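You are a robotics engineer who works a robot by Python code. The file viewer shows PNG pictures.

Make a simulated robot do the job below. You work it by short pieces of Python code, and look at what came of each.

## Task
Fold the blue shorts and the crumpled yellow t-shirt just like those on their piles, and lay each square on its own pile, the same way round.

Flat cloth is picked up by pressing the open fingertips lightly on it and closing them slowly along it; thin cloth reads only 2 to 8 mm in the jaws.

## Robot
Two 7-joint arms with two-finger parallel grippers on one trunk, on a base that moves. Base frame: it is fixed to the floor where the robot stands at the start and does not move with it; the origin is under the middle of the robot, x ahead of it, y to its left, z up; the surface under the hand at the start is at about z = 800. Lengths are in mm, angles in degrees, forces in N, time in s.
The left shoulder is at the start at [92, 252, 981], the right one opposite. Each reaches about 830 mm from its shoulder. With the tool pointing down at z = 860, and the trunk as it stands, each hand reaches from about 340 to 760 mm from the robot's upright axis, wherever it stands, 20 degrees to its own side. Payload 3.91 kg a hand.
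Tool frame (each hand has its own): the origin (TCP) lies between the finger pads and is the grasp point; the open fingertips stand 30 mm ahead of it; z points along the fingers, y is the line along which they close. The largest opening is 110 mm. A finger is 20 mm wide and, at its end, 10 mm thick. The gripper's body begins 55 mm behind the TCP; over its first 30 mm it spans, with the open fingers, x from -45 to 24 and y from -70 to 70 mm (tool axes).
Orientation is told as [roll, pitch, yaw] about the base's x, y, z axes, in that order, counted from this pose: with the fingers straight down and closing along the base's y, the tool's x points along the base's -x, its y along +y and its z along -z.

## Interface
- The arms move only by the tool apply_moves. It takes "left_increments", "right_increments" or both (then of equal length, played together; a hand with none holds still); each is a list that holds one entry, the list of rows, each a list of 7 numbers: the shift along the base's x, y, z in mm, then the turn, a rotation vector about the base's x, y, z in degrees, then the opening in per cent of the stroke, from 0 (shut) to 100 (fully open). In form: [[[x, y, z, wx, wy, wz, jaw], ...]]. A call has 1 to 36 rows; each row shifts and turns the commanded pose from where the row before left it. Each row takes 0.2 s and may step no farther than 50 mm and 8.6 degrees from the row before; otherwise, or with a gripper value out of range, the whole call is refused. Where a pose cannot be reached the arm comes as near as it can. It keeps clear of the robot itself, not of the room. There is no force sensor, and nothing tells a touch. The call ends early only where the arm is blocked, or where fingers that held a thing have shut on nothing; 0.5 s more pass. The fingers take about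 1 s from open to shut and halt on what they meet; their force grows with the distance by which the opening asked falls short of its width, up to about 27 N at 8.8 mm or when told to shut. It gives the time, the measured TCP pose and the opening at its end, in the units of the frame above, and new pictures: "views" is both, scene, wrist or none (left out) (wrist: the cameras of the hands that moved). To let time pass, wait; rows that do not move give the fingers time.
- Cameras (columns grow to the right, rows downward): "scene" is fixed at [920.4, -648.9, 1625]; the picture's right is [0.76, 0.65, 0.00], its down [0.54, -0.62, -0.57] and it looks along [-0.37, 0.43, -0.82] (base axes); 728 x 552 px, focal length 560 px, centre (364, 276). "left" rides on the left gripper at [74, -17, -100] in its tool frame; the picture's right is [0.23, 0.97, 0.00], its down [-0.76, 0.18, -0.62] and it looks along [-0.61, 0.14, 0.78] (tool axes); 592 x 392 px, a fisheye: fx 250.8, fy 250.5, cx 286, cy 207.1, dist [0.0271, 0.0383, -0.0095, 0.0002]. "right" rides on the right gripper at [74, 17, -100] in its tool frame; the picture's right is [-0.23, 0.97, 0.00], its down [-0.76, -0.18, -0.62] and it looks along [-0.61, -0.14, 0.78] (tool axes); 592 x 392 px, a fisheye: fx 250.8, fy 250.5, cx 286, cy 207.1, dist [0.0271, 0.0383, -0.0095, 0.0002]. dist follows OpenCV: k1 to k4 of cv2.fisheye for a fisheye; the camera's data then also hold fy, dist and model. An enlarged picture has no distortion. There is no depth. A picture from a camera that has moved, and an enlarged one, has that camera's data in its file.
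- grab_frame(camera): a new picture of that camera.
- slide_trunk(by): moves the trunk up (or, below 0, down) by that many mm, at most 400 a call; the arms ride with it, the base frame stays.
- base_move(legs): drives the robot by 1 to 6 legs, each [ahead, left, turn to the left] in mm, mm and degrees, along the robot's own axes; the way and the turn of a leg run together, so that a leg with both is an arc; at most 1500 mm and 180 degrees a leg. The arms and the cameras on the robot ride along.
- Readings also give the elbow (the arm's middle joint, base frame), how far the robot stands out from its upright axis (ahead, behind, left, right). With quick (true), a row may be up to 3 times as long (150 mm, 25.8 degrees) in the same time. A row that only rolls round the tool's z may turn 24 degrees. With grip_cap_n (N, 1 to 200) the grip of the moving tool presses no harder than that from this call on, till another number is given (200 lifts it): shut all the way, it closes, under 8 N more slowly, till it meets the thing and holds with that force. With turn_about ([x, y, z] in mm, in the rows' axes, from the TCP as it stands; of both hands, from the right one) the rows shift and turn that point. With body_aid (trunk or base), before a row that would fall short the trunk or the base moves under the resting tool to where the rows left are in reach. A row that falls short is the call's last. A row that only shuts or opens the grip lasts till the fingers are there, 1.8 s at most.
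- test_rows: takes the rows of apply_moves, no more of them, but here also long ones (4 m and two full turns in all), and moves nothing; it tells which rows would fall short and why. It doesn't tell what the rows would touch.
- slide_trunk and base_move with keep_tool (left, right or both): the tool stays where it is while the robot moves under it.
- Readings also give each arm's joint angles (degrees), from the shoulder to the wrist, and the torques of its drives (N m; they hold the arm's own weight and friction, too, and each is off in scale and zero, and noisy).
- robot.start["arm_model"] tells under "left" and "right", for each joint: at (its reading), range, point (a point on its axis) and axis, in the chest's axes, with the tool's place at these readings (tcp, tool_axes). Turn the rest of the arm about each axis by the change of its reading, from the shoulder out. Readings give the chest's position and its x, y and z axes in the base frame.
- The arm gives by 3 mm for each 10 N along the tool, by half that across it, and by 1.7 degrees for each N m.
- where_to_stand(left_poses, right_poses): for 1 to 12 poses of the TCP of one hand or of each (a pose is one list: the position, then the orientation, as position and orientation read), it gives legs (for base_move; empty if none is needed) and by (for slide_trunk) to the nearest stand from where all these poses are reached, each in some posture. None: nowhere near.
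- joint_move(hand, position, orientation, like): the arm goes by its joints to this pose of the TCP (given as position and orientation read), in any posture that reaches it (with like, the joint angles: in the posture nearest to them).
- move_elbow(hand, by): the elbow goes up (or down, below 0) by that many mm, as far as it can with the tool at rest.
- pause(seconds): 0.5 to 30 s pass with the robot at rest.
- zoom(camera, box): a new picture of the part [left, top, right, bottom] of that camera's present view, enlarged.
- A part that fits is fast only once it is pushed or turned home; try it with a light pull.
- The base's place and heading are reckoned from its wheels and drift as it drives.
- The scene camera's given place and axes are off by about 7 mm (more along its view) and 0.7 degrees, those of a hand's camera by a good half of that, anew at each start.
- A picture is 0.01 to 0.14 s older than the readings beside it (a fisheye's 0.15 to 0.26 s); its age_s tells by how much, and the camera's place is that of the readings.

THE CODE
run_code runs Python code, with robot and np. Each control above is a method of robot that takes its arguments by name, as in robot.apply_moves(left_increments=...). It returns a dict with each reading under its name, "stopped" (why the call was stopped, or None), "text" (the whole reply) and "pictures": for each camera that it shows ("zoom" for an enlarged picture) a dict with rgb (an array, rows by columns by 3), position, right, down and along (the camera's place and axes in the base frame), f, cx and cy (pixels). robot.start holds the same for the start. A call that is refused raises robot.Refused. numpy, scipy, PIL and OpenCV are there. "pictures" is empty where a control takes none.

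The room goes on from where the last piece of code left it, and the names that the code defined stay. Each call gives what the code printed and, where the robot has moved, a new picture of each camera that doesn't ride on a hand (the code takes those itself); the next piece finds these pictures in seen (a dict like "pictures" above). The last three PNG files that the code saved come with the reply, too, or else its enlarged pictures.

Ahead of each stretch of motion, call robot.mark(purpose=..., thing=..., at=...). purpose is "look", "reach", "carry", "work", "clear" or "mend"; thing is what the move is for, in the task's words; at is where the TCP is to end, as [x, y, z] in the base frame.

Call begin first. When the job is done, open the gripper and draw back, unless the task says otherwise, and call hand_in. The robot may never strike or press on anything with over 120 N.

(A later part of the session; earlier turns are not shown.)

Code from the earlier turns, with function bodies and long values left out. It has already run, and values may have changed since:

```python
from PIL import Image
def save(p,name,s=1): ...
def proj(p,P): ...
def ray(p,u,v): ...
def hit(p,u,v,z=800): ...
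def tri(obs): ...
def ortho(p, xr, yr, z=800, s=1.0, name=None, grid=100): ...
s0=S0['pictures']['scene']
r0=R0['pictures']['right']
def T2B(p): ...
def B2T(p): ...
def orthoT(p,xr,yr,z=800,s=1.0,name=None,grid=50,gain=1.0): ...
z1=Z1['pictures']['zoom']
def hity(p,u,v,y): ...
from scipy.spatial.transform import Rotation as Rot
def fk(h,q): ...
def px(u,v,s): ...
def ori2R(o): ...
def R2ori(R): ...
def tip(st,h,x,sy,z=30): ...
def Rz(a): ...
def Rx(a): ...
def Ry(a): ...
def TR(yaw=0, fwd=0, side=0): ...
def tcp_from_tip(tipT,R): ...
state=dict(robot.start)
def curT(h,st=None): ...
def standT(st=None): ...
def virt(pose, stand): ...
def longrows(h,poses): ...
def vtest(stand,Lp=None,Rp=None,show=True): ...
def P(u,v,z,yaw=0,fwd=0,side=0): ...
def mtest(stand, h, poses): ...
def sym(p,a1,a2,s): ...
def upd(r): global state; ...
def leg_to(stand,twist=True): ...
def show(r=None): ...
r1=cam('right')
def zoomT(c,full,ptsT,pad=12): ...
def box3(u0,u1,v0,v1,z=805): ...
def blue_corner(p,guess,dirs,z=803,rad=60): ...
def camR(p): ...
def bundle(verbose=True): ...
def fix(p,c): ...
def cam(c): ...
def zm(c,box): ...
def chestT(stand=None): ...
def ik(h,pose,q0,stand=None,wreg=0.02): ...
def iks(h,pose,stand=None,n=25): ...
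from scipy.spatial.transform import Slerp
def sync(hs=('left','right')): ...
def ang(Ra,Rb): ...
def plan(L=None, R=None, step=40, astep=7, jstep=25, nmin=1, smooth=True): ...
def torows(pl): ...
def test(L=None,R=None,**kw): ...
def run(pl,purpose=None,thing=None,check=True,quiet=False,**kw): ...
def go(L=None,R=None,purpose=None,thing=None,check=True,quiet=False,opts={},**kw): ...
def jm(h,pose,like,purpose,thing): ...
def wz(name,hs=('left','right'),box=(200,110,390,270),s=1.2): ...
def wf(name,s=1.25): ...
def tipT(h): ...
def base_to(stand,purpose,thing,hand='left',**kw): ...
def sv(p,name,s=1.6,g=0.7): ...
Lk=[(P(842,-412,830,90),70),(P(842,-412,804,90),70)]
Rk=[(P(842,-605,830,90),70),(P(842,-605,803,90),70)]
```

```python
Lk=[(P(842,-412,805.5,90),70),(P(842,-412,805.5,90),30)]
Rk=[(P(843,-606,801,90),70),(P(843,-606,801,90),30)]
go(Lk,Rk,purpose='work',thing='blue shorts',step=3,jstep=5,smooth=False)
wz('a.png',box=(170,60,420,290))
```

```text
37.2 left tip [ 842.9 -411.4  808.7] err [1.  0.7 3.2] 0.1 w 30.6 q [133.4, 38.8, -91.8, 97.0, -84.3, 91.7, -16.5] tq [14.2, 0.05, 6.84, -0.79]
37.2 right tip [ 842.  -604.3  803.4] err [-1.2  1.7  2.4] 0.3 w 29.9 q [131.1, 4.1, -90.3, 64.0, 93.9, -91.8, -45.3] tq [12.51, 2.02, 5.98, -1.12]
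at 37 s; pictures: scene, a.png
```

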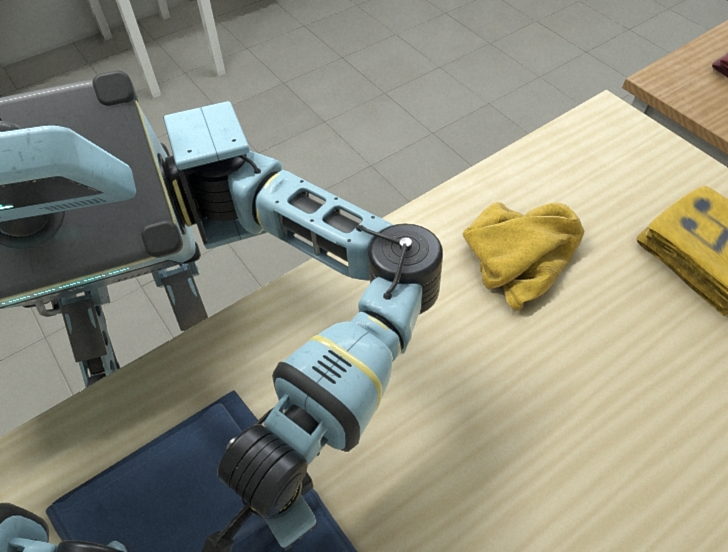

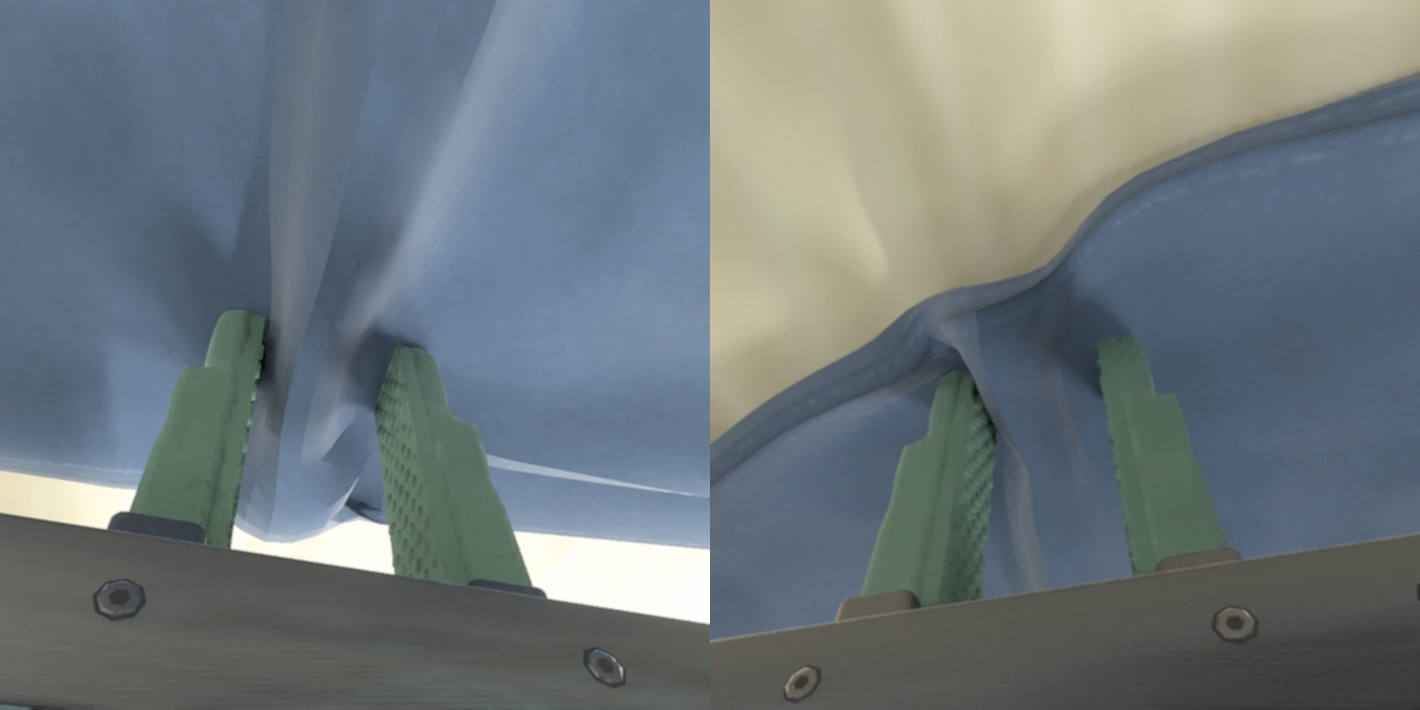

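```python
Lk=[(P(842,-412,806,90),15),(P(842,-412,807,90),0)]
Rk=[(P(843,-606,801.5,90),15),(P(843,-606,802.5,90),0)]
go(Lk,Rk,purpose='work',thing='blue shorts',step=3,jstep=6,smooth=False)
wz('a.png',box=(170,60,420,290))
```

```text
44.1 left tip [ 843.  -411.5  809. ] err [0.7 0.5 2. ] 0.5 w 7.8 q [133.5, 38.9, -91.8, 97.6, -84.8, 91.6, -15.8] tq [14.65, -0.18, 7.22, -0.11]
44.1 right tip [ 842.3 -604.3  804. ] err [-0.8  1.8  1.5] 0.2 w 8.5 q [131.2, 3.8, -90.2, 63.5, 93.9, -92.3, -45.6] tq [12.86, 0.95, 6.26, -0.85]
at 44 s; pictures: scene, a.png
```

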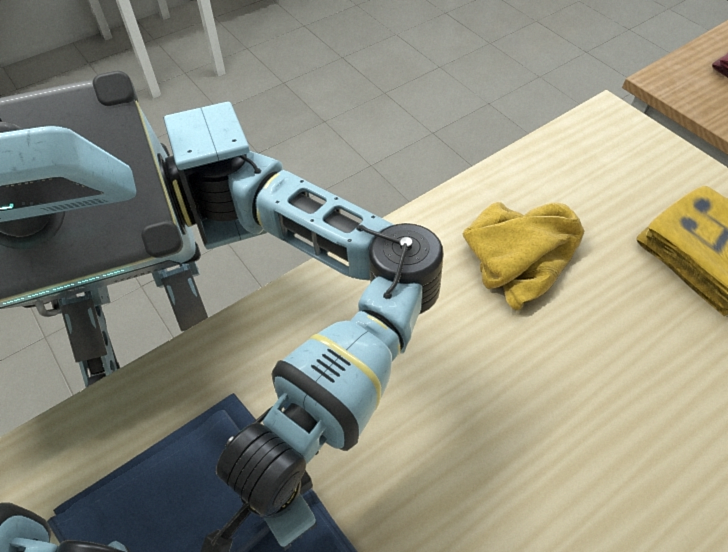

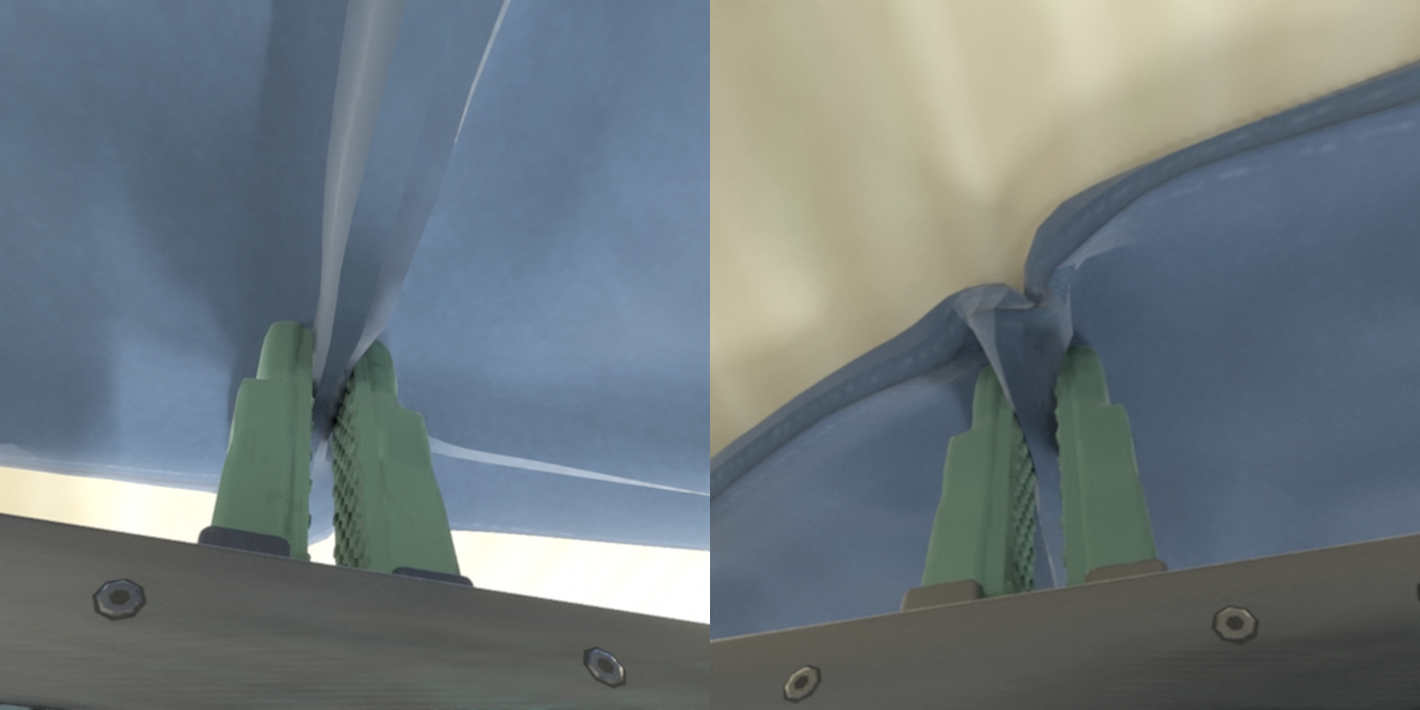

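```python
Lk=[(P(842,-411,900,90),0)]
Rk=[(P(842,-607,896,90),0)]
go(Lk,Rk,purpose='work',thing='blue shorts',step=25)
wf('a.png'); sv(zm('scene',[0,330,380,552]),'c.png',1.6)
Lk=[(P(838,-411,1000,90,0,-15),0),(P(830,-411,1110,90,0,-40),0)]
Rk=[(P(838,-607,996,90,0,-15),0),(P(830,-607,1106,90,0,-40),0)]
test(Lk,Rk,step=30)
```

```text
45.5 left tip [ 842.7 -410.   899.8] err [ 0.5  0.9 -0.2] 0.3 w 7.5 q [142.5, 37.2, -88.7, 92.9, -77.0, 100.1, -17.6] tq [17.62, -0.85, 8.94, -1.76]
45.5 right tip [ 841.8 -604.6  896.8] err [-0.2  2.4  0.8] 0.2 w 6.5 q [139.7, 1.9, -86.6, 58.1, 99.1, -100.1, -48.1] tq [13.95, 2.23, 6.5, -1.72]
8 rows: every row is in reach
at 46 s; pictures: scene, a.png, c.png
```

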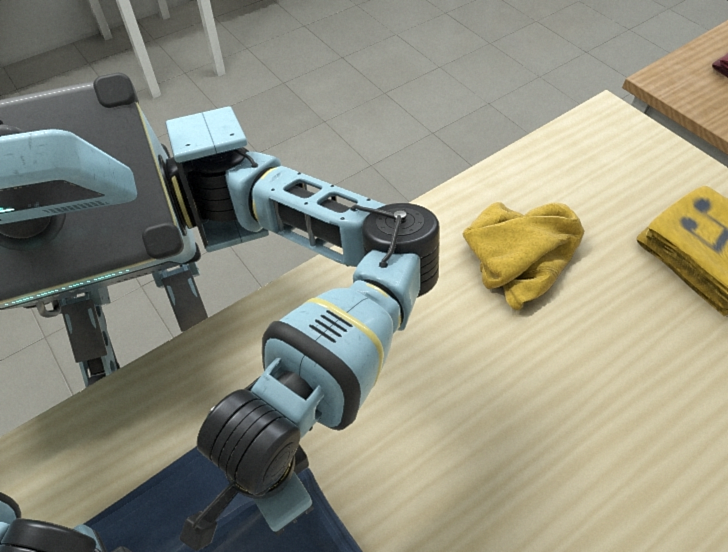

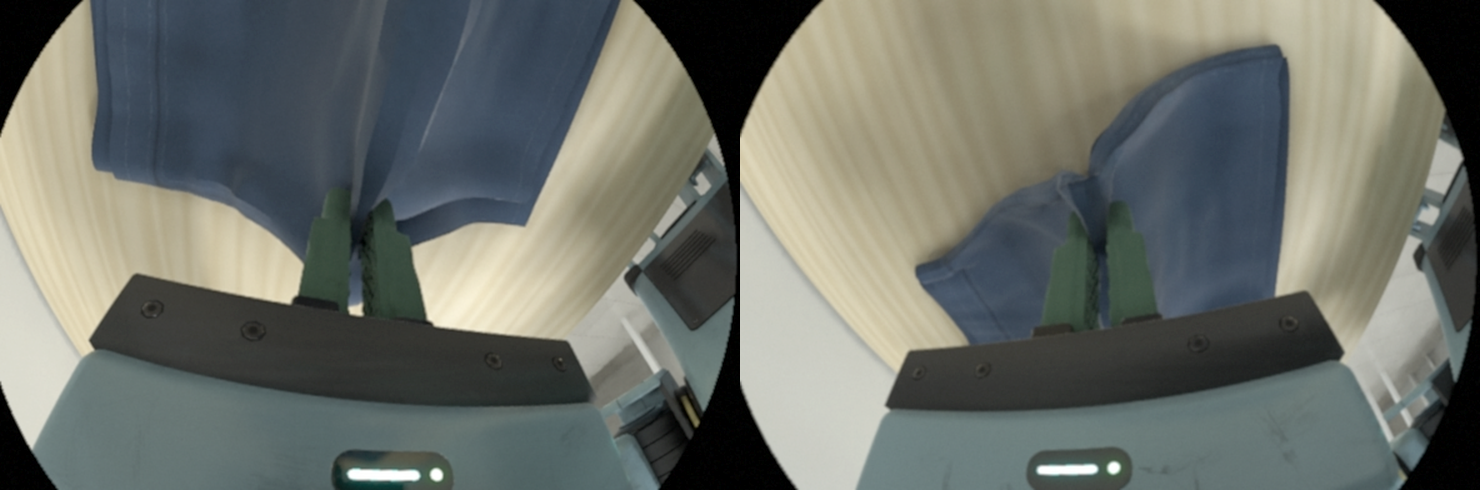

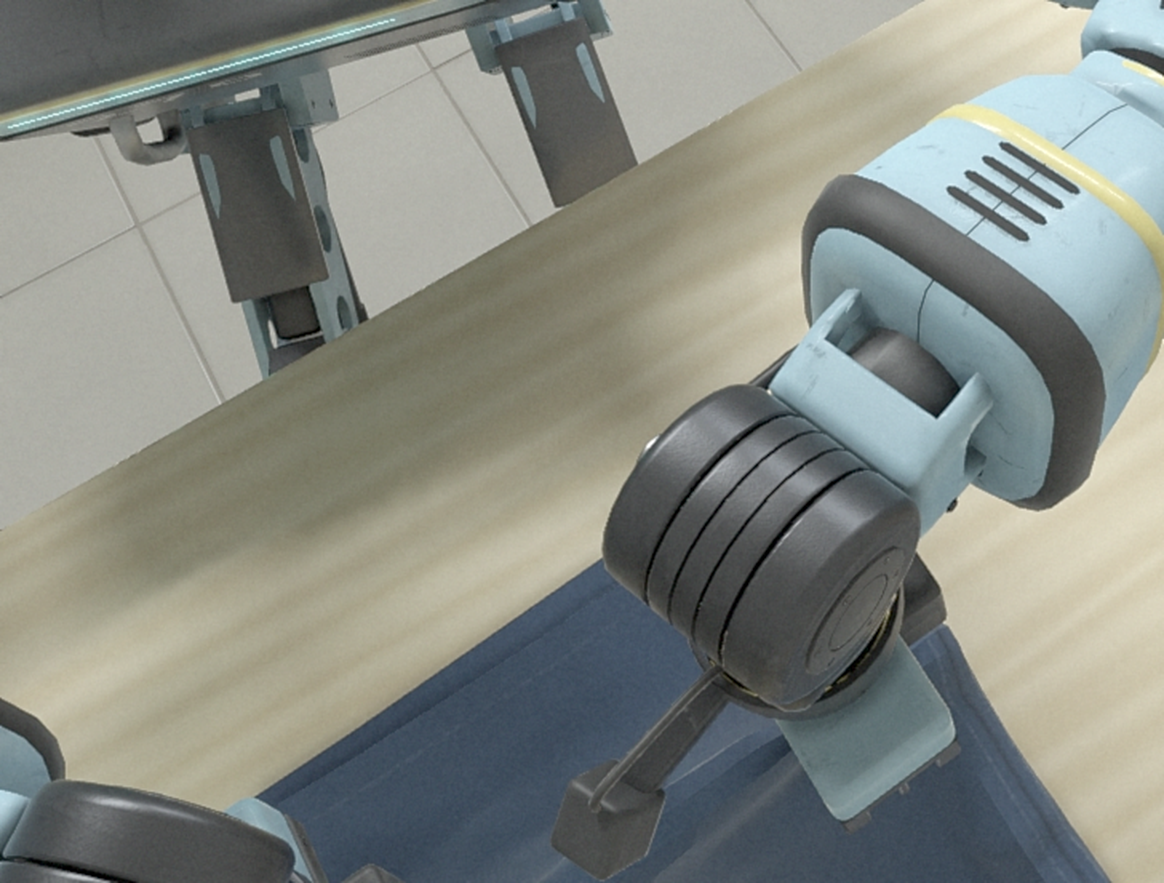

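```python
go(Lk,Rk,purpose='carry',thing='blue shorts',step=28)
wf('a.png'); sv(zm('scene',[0,330,380,552]),'c.png',1.6)
```

```text
47.9 left tip [ 831.  -410.1 1109.6] err [ 0.9  0.9 -0.5] 0.4 w 7.1 q [165.1, 35.9, -83.5, 103.8, -93.1, 105.2, -10.9] tq [14.04, -0.71, 7.66, -3.85]
47.9 right tip [ 829.8 -605.5 1106.1] err [-0.1  1.5  0.1] 0.2 w 6.5 q [156.1, 14.4, -76.6, 84.1, 83.3, -90.9, -33.8] tq [11.25, 2.54, 7.14, -3.74]
at 51 s; pictures: scene, a.png, c.png
```

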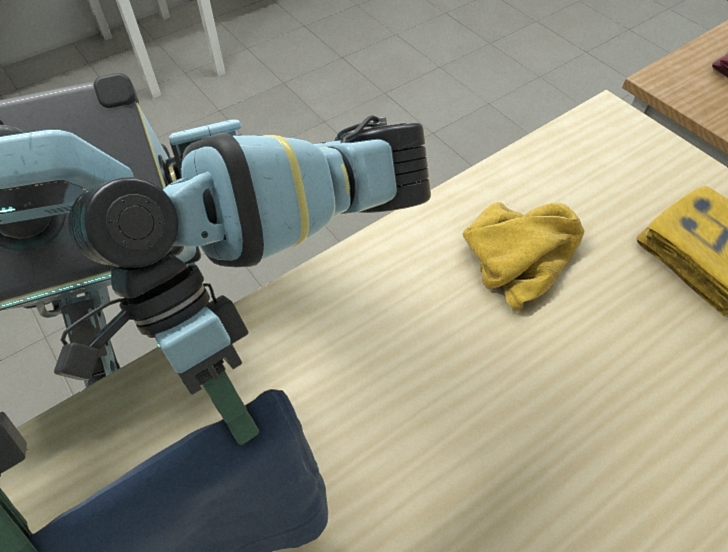

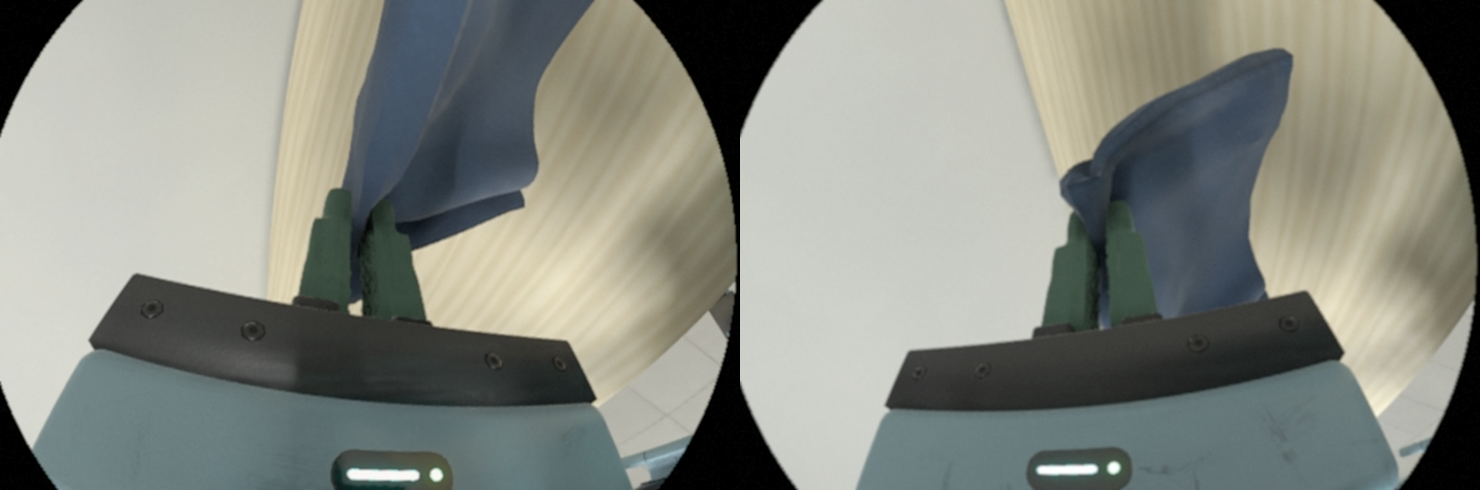

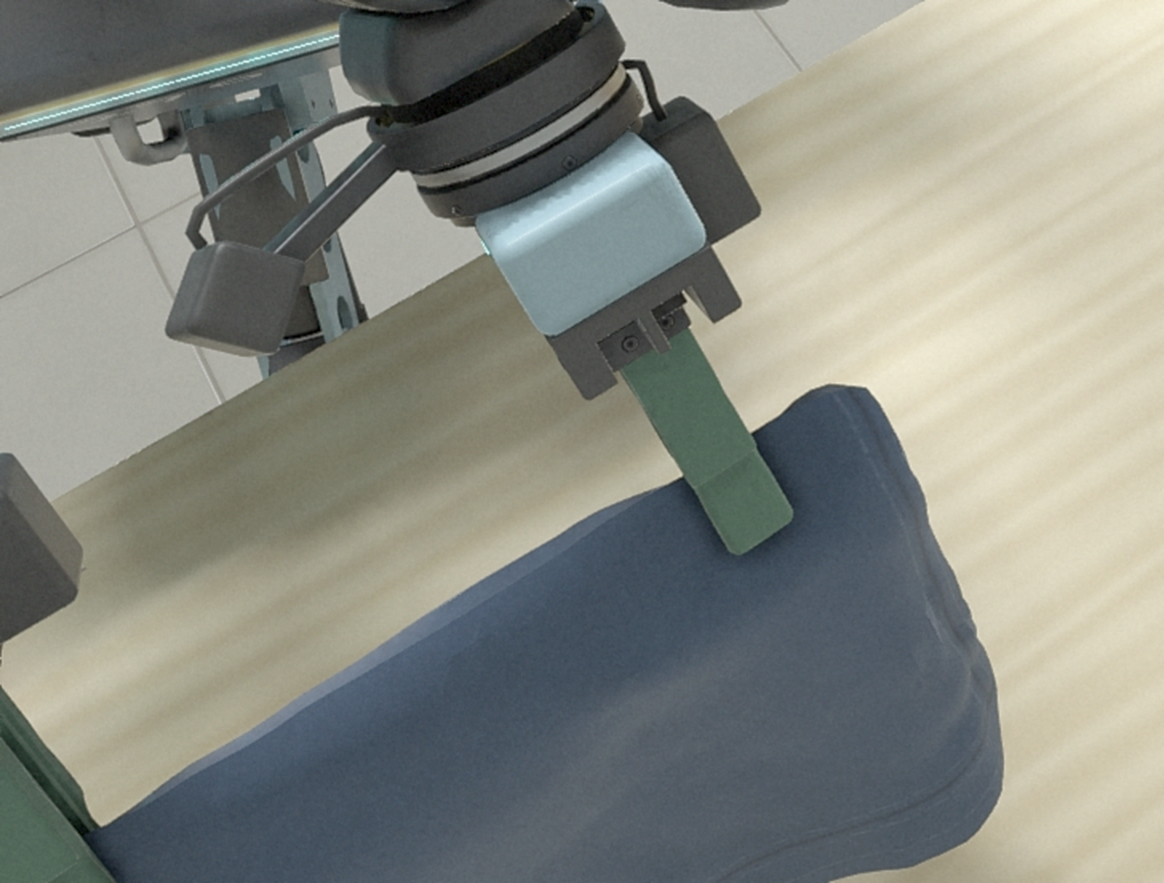

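```python
Image.fromarray(np.vstack([np.array(Image.fromarray(x['rgb']).resize((1184,784),Image.LANCZOS)) for x in (r1,)])).save('a.png')
Image.fromarray(np.hstack([orthoT(x,(-400,1400),(-2200,-300),z=0,s=0.35,grid=200,gain=1.2) for x in (r0,r1)])).save('b.png')
orthoT([r0,z1],(400,1400),(-1700,-600),z=804,s=0.8,grid=100,name='c.png')
for s in((190,-888,-15.5),(170,-888,-15.5),(210,-888,-15.5),(190,-920,-8),(190,-945,0)):
    print(s,end=' ')
    vtest(s,[P(915,-849,1085,90,0,-40),P(800,-849,980,90,0,-45),P(675,-849,850,90,0,-52),P(625,-849,880,90,0,-52)],[P(915,-1045,1085,90,0,-40),P(800,-1045,980,90,0,-45),P(675,-1045,850,90,0,-52),P(625,-1045,880,90,0,-52)])
```

```text
(190, -888, -15.5) left hand would fall short: row 3, 4 (row 3: joint 4 at its end (1 is at the shoulder); short by 28.0 mm and 1.0 degrees; the last pose is in reach with the trunk moved by 200.0 mm; with body_aid the robot looks for a place from which the rows are in reach)
(170, -888, -15.5) left hand would fall short: row 3, 4 (row 3: joint 4 at its end (1 is at the shoulder); short by 5.0 mm and 0.0 degrees; the last pose is in reach with the trunk moved by 150.0 mm; with body_aid the robot looks for a place from which the rows are in reach)
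right hand would fall short: row 1 (row 1: the arm would meet the robot's body; short by 21.0 mm and 0.0 degrees; another posture of the arm reaches the last pose; with body_aid the robot looks for a place from which the rows are in reach)
(210, -888, -15.5) left hand would fall short: row 3, 4 (row 3: joint 4 at its end (1 is at the shoulder); short by 48.0 mm and 2.0 degrees; the last pose is in reach with the trunk moved by 200.0 mm; with body_aid the robot looks for a place from which the rows are in reach)
right hand would fall short: row 4 (row 4: joint 4 at its end (1 is at the shoulder); short by 9.0 mm and 0.0 degrees; the last pose is in reach with the trunk moved by 100.0 mm; with body_aid the robot looks for a place from which the rows are in reach)
(190, -920, -8) left hand would fall short: row 3, 4 (row 3: joint 4 at its end (1 is at the shoulder); short by 8.0 mm and 0.0 degrees; the last pose is in reach with the trunk moved by 150.0 mm; with body_aid the robot looks for a place from which the rows are in reach)
right hand would fall short: row 4 (row 4: joint 4 at its end (1 is at the shoulder); short by 9.0 mm and 0.0 degrees; the last pose is in reach with the trunk moved by 50.0 mm; with body_aid the robot looks for a place from which the rows are in reach)
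(190, -945, 0) left hand would fall short: row 4 (row 4: joint 4 at its end (1 is at the shoulder); short by 35.0 mm and 0.0 degrees; the last pose is in reach with the trunk moved by 150.0 mm; with body_aid the robot looks for a place from which the rows are in reach)
right hand would fall short: row 4 (row 4: joint 4 at its end (1 is at the shoulder); short by 40.0 mm and 0.0 degrees; the last pose is in reach with the trunk moved by 150.0 mm; with body_aid the robot looks for a place from which the rows are in reach)
at 51 s; pictures: scene, a.png, b.png, c.png
```

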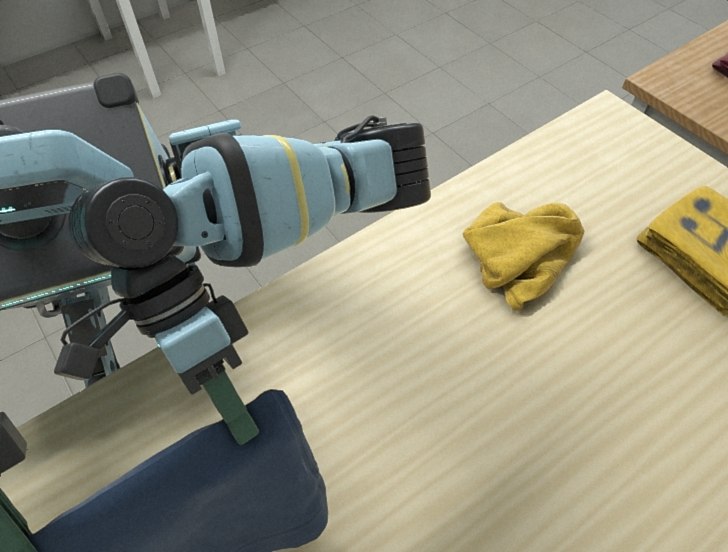

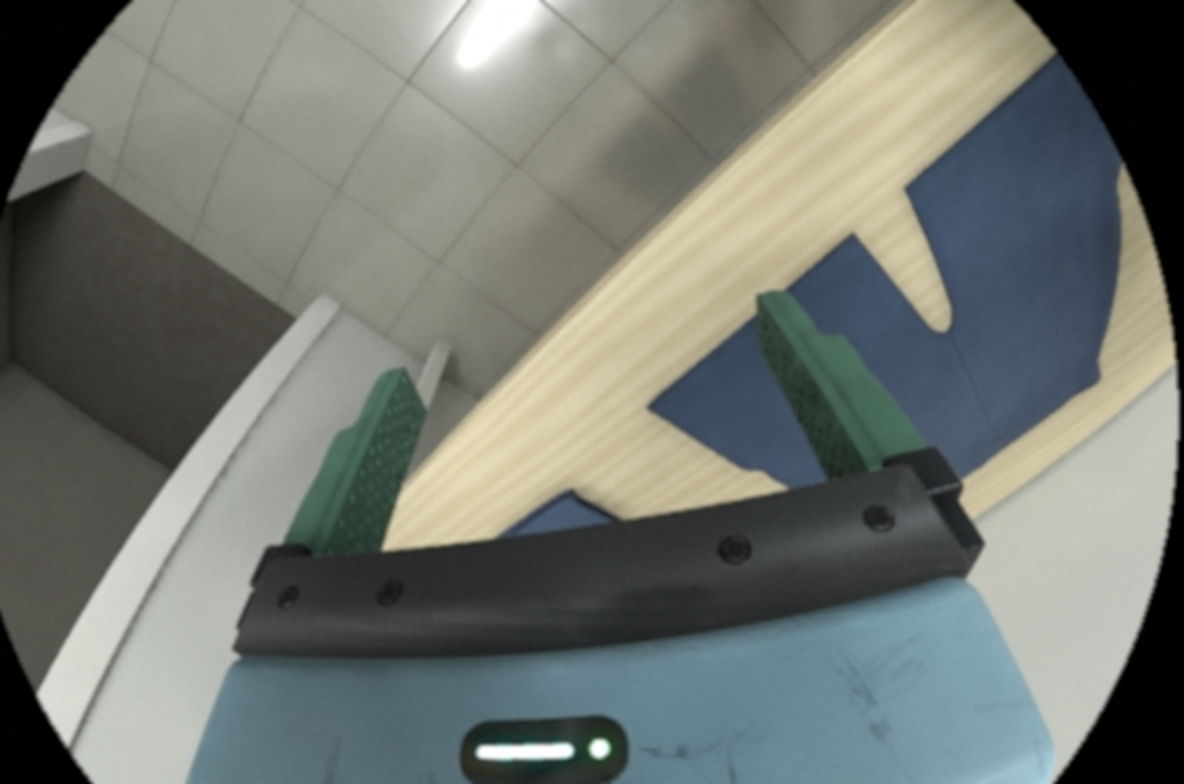

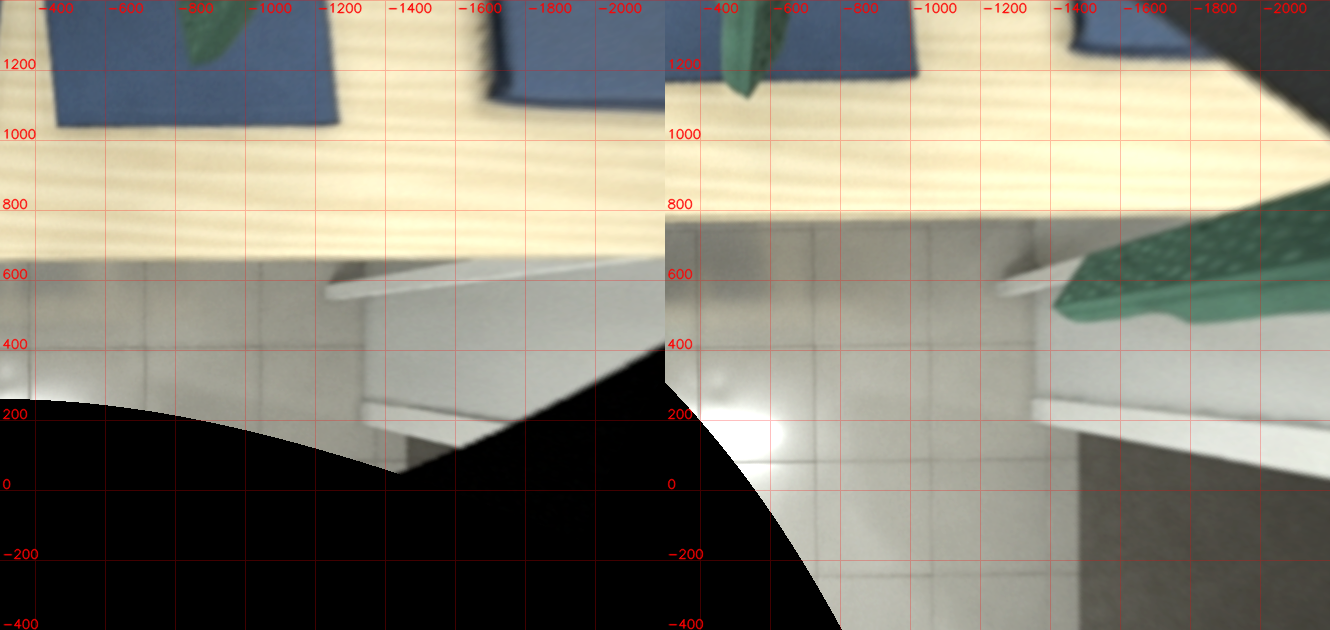

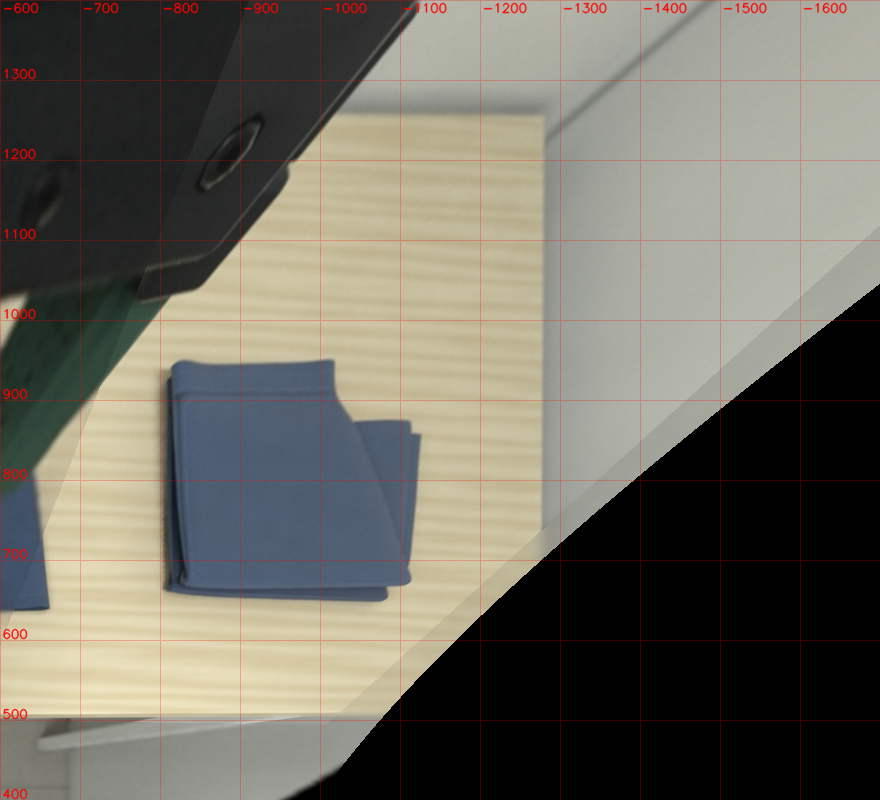

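```python
robot.mark(purpose='carry',thing='blue shorts',at=[float(x) for x in state['left_position']])
r=upd(robot.slide_trunk(by=190,keep_tool='both')); sync(); show(r); print(r['text'])
C,A=chestT()
for h in('left','right'): print(h,(fk(h,state[h+'_joint angles'])[2]@A.T+C).round())
```

```text
t 54.6 stopped None stand [ 259.8 -449.6  -15.5] chest [188.1, -511.6, 1177.4]
left tip [ 831.2 -409.6 1108.3] ori [-39.9  -0.1  90.2] w 7.1 q [139.1, 40.0, -100.1, 118.4, -109.6, 88.7, 3.2]
right tip [ 830.7 -605.6 1104.7] ori [-39.8  -0.2  89.8] w 6.5 q [129.3, 18.8, -91.6, 97.4, 68.9, -74.5, -21.8]
time_s: 54.6
left_position: [704.4, -575.2, 1131.3]
left_orientation: [-39.9, -0.1, 77.7]
left_gripper_width: 7.1
left_joint angles: [139.1, 40.0, -100.1, 118.4, -109.6, 88.7, 3.2]
left_joint torques: [15.96, -0.8, 9.05, -3.02, -0.7, 0.18, 0.03]
left_elbow: [630.9, -243.9, 1283.2]
right_position: [661.7, -766.4, 1127.7]
right_orientation: [-39.8, -0.2, 77.3]
right_gripper_width: 6.5
right_joint angles: [129.3, 18.8, -91.6, 97.4, 68.9, -74.5, -21.8]
right_joint torques: [12.91, 1.3, 8.73, -2.57, -0.8, 0.08, -0.05]
right_elbow: [326.0, -959.1, 1257.0]
trunk travel left (down, up): [-430.0, 84.0]
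robot x, y, heading: [156.7, -495.1, -28.0]
stands out: [600.0, 280.0, 510.0, 390.0]
chest position: [188.1, -511.6, 1177.4]
chest axes: [[0.8111, -0.4284, -0.3982], [0.467, 0.8843, -0.0001], [0.3522, -0.1859, 0.9173]]
left [[ 360. -288. 1169.]
 [ 379. -221. 1169.]
 [ 462. -177. 1203.]
 [ 670. -102. 1283.]
 [ 695. -202. 1288.]
 [ 690. -410. 1276.]
 [ 725. -410. 1234.]]
right [[ 263. -639. 1169.]
 [ 245. -707. 1169.]
 [ 324. -762. 1195.]
 [ 525. -866. 1257.]
 [ 596. -791. 1268.]
 [ 690. -605. 1273.]
 [ 725. -605. 1231.]]
at 55 s; pictures: scene
```

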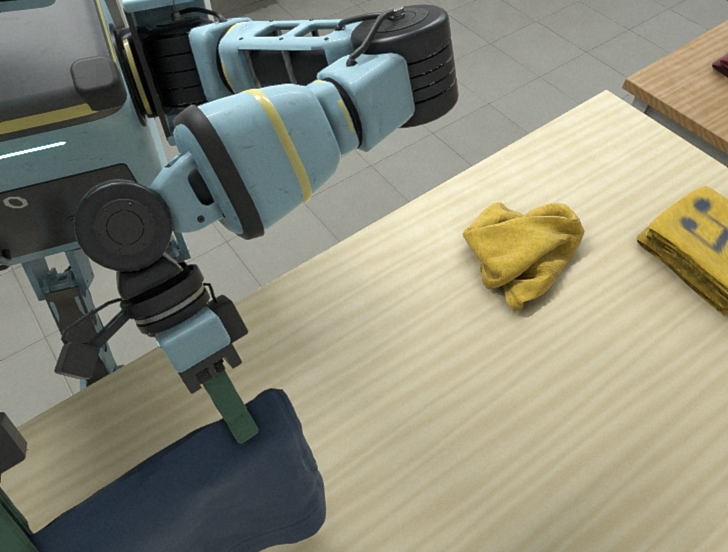

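```python
def track(h,poses,stand=None,n=4):
    q=np.array(state[h+'_joint angles']); s=standT()
    p0,Ra=curT(h)
    if stand is not None:
        M=Rz(stand[2]-s[2]); p0=M@(p0-[s[0],s[1],0])+[stand[0],stand[1],0]; Ra=M@Ra
    for p,Rb in poses:
        sl=Slerp([0,1],Rot.from_matrix([Ra,Rb]))
        for t in np.arange(1,n+1)/n: q,e_,pts=ik(h,(p0+(p-p0)*t,sl(t).as_matrix()),q,stand)
        print('  ',h,round(e_,1),q.round(),'elbow',pts[3].round()); p0,Ra=p,Rb
def lay(v): return [P(915,v,1085,90,0,-42),P(800,v,980,90,0,-45),P(675,v,850,90,0,-50),P(630,v,880,90,0,-50)]
for s in((230,-660,-15.5),(250,-660,-15.5),(210,-660,-15.5),(200,-640,-22)):
    print(s,end=' '); vtest(s,lay(-849),lay(-1045))
s=(230,-660,-15.5); track('left',lay(-849),s); track('right',lay(-1045),s)
```

```text
(230, -660, -15.5) every row is in reach
(250, -660, -15.5) every row is in reach
(210, -660, -15.5) every row is in reach
(200, -640, -22) every row is in reach
   left 0.0 [ 128.   -4. -101.   54. -112.   77.  -13.] elbow [ 645. -566. 1245.]
   left 0.0 [ 123.   -1. -107.   85. -123.   84.   17.] elbow [ 657. -551. 1216.]
   left 0.0 [ 110.  -12. -119.   94. -136.   94.   42.] elbow [ 631. -606. 1136.]
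   left 0.0 [ 112.  -14. -115.  100. -132.  102.   45.] elbow [ 624. -619. 1148.]
   right 0.0 [121.  29. -90.  65.  78. -58. -65.] elbow [  472. -1126.  1211.]
   right 0.0 [112.  50. -94. 102.  55. -52. -40.] elbow [  383. -1206.  1162.]
   right 0.0 [ 89.  65. -96. 122.  15. -46. -15.] elbow [  287. -1235.  1097.]
   right 0.0 [ 90.  72. -96. 132.  15. -49. -16.] elbow [  247. -1246.  1116.]
at 55 s; pictures: scene
```

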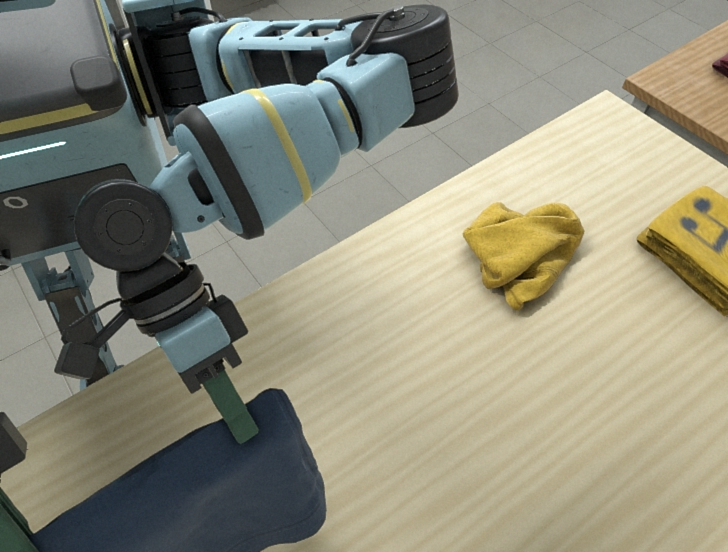

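```python
base_to((205,-635,-19),'carry','blue shorts')
r5=cam('right'); l5=cam('left')
Lk=[(P(905,-849,1108,90,0,-42),0)]; Rk=[(P(905,-1045,1105,90,0,-42),0)]
go(Lk,Rk,purpose='carry',thing='blue shorts',step=28)
print(B2T(state['right_elbow']))
r6=cam('right'); l6=cam('left'); wf('a.png')
Image.fromarray(np.hstack([orthoT(x,(560,1060),(-1200,-700),z=828,s=1.1,gain=1.3) for x in(r5,r6,l6)])).save('b.png')
```

```text
t 58.0 stopped None stand [ 204.6 -633.9  -18.6] chest [94.6, -680.8, 1177.5]
left tip [ 778.3 -625.1 1109.4] ori [-40.   -0.1  87. ] w 7.1 q [139.2, 40.0, -100.0, 118.4, -109.5, 88.7, 3.2]
right tip [ 766.7 -820.2 1105.5] ori [-39.9  -0.2  86.6] w 6.5 q [129.4, 18.8, -91.6, 97.4, 69.0, -74.5, -21.9]
63.2 left tip [ 904.3 -849.4 1108.4] err [-0.7 -0.4  0.4] 0.1 w 7.1 q [128.0, -6.3, -99.2, 44.2, -111.8, 78.1, -18.4] tq [22.02, 1.87, 6.43, -2.72]
63.2 right tip [  905.3 -1044.2  1104.8] err [ 0.2  0.9 -0.3] 0.4 w 4.1 q [121.0, 19.3, -85.2, 47.9, 82.0, -58.7, -77.7] tq [15.82, 0.5, 6.39, -0.32]
[  454.16303681 -1068.16943225  1214.        ]
at 65 s; pictures: scene, a.png, b.png
```

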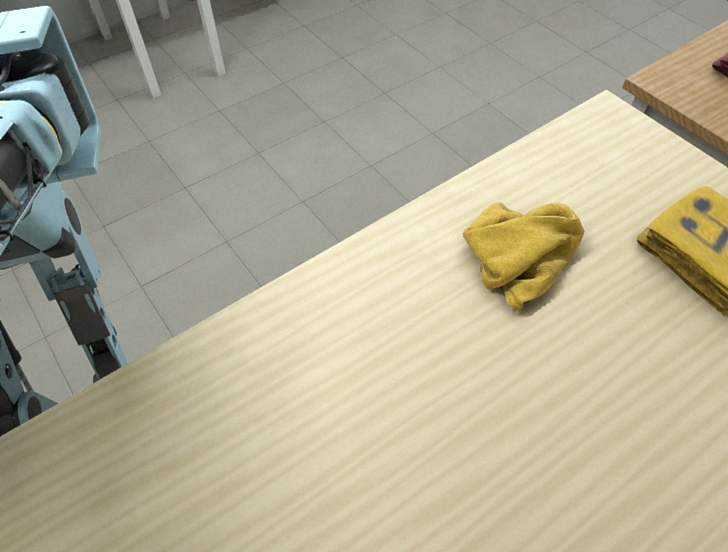

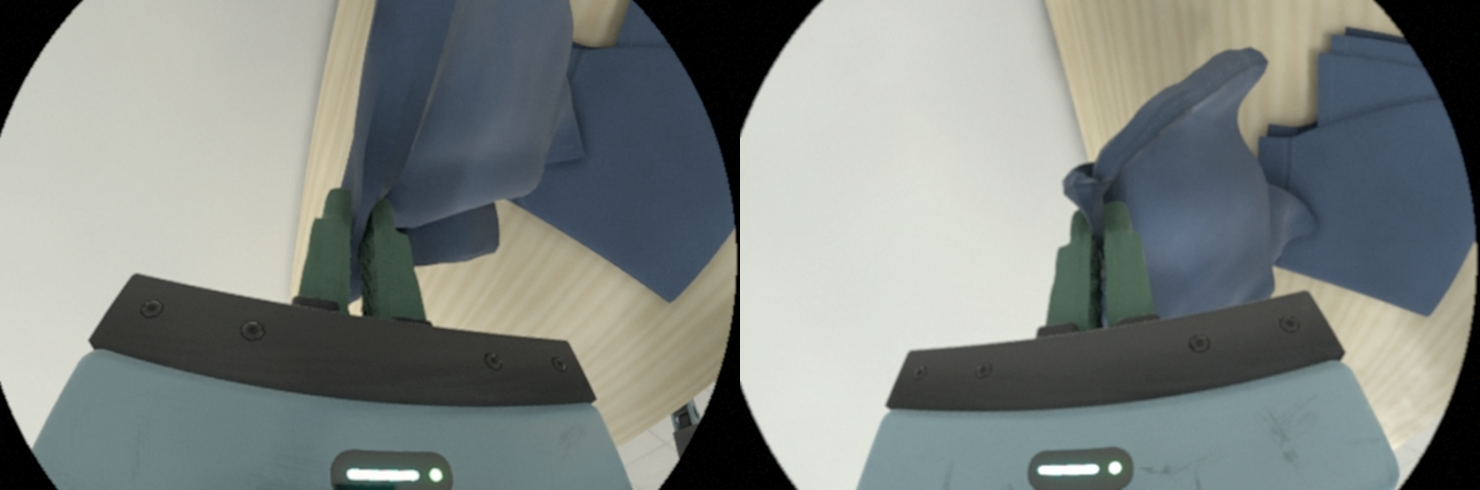

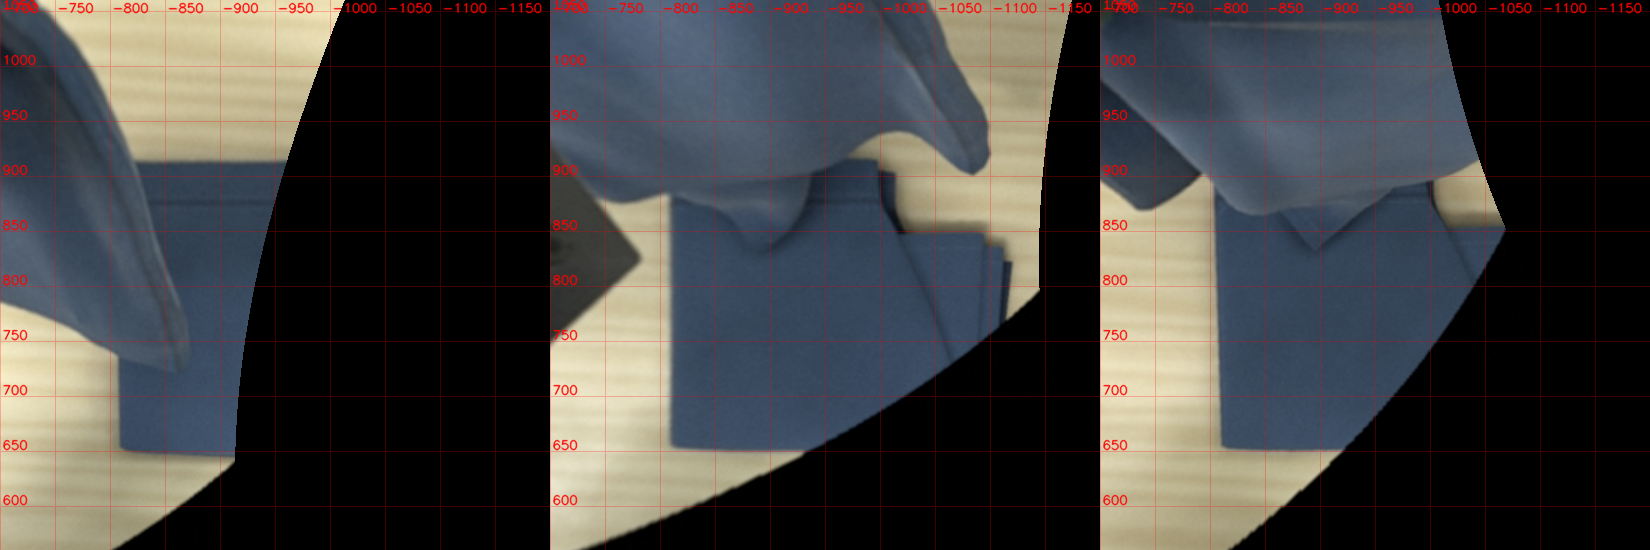

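```python
sv(zm('right',[240,20,500,280]),'a.png',1.8,0.55); sv(zm('left',[260,10,520,250]),'b.png',1.8,0.55)
Image.fromarray(np.hstack([(255*(x['rgb']/255.)**0.6).astype(np.uint8) for x in(l5,r5)])).save('c.png')
```

```text
at 65 s; pictures: a.png, b.png, c.png
```

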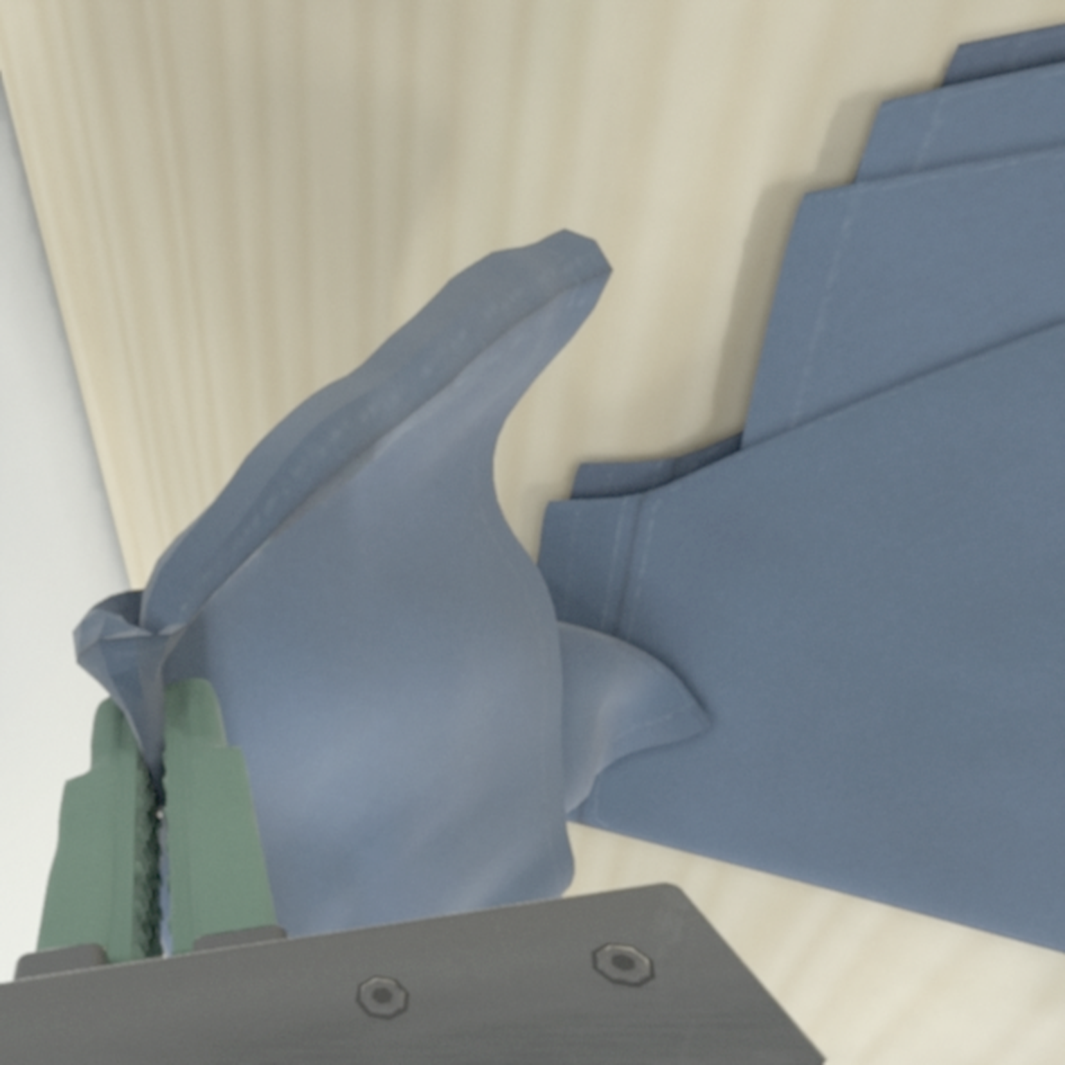

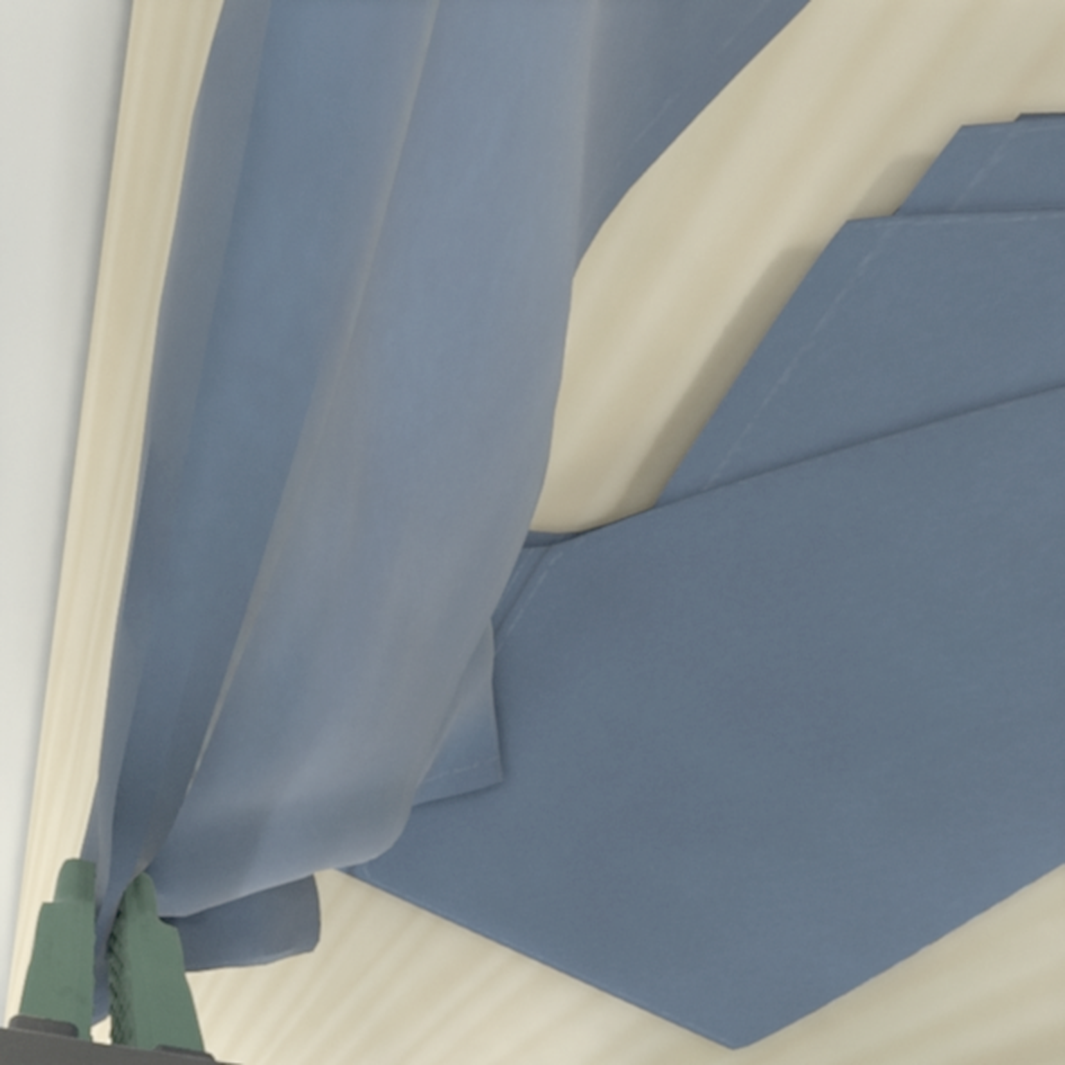

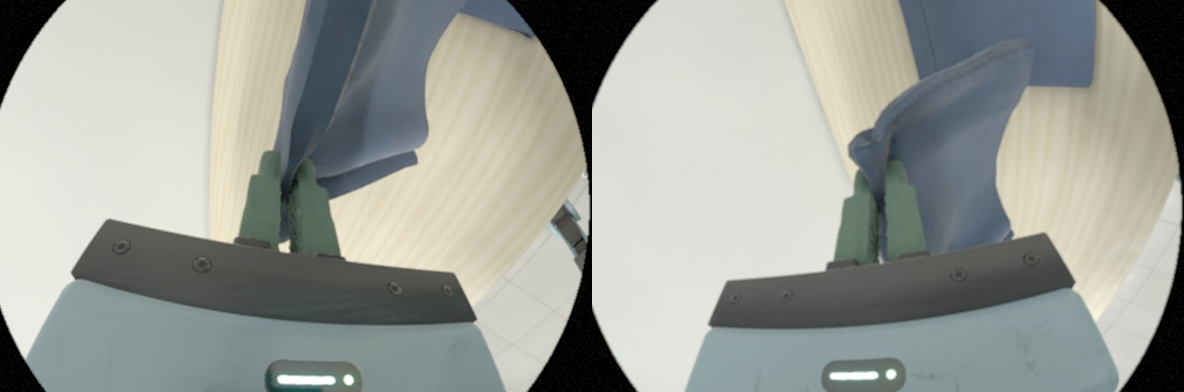

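```python
def two(v,z,u,t,dv=196,dz=-3,j=0): return (P(u,v,z,90,0,-t),j),(P(u,v-dv,z+dz,90,0,-t),j)
ks=[two(-835,1170,905,48),two(-430,1170,890,48),two(-420,1090,880,45),two(-420,1000,835,42),two(-420,900,745,40),two(-420,830,650,38)]
Lk=[k[0] for k in ks]; Rk=[k[1] for k in ks]
test(Lk,Rk,step=36)
```

```text
26 rows: left hand would fall short: row 25, 26 (row 25: joint 4 at its end (1 is at the shoulder); short by 35.0 mm and 1.0 degrees; the last pose is in reach with the trunk moved by 50.0 mm; with body_aid the robot looks for a place from which the rows are in reach)
right hand would fall short: row 12, 13, 14 (row 12: the arm would meet the robot's body; short by 16.0 mm and 0.0 degrees; another posture of the arm reaches the last pose; with body_aid the robot looks for a place from which the rows are in reach)
at 65 s; pictures: scene
```

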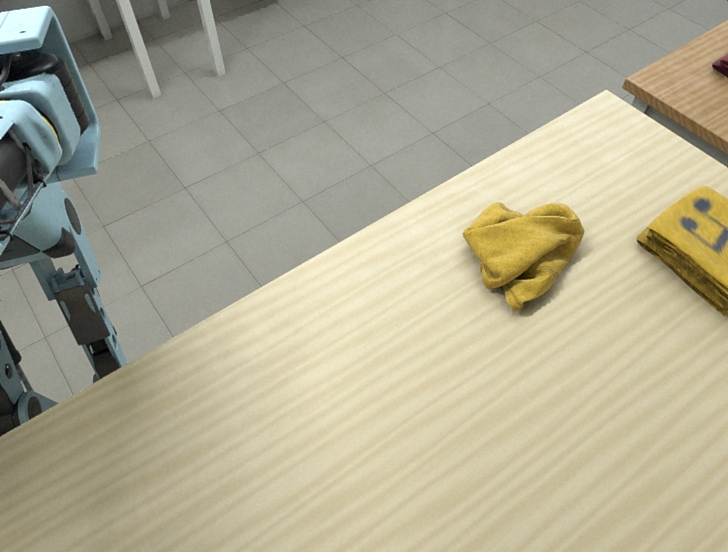

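```python
ks=[two(-835,1170,905,48),two(-470,1165,885,50),two(-462,1085,872,46),two(-462,1000,830,40),two(-462,900,750,33),two(-462,828,665,28)]
Lk=[k[0] for k in ks]; Rk=[k[1] for k in ks]
if test(Lk,Rk,step=36):
    go(Lk,Rk,purpose='mend',thing='blue shorts',step=36)
    wf('a.png')
```

```text
25 rows: right hand would fall short: row 13 (row 13: the arm would meet the robot's body; short by 16.0 mm and 0.0 degrees; another posture of the arm reaches the last pose; with body_aid the robot looks for a place from which the rows are in reach)
at 65 s; pictures: scene
```

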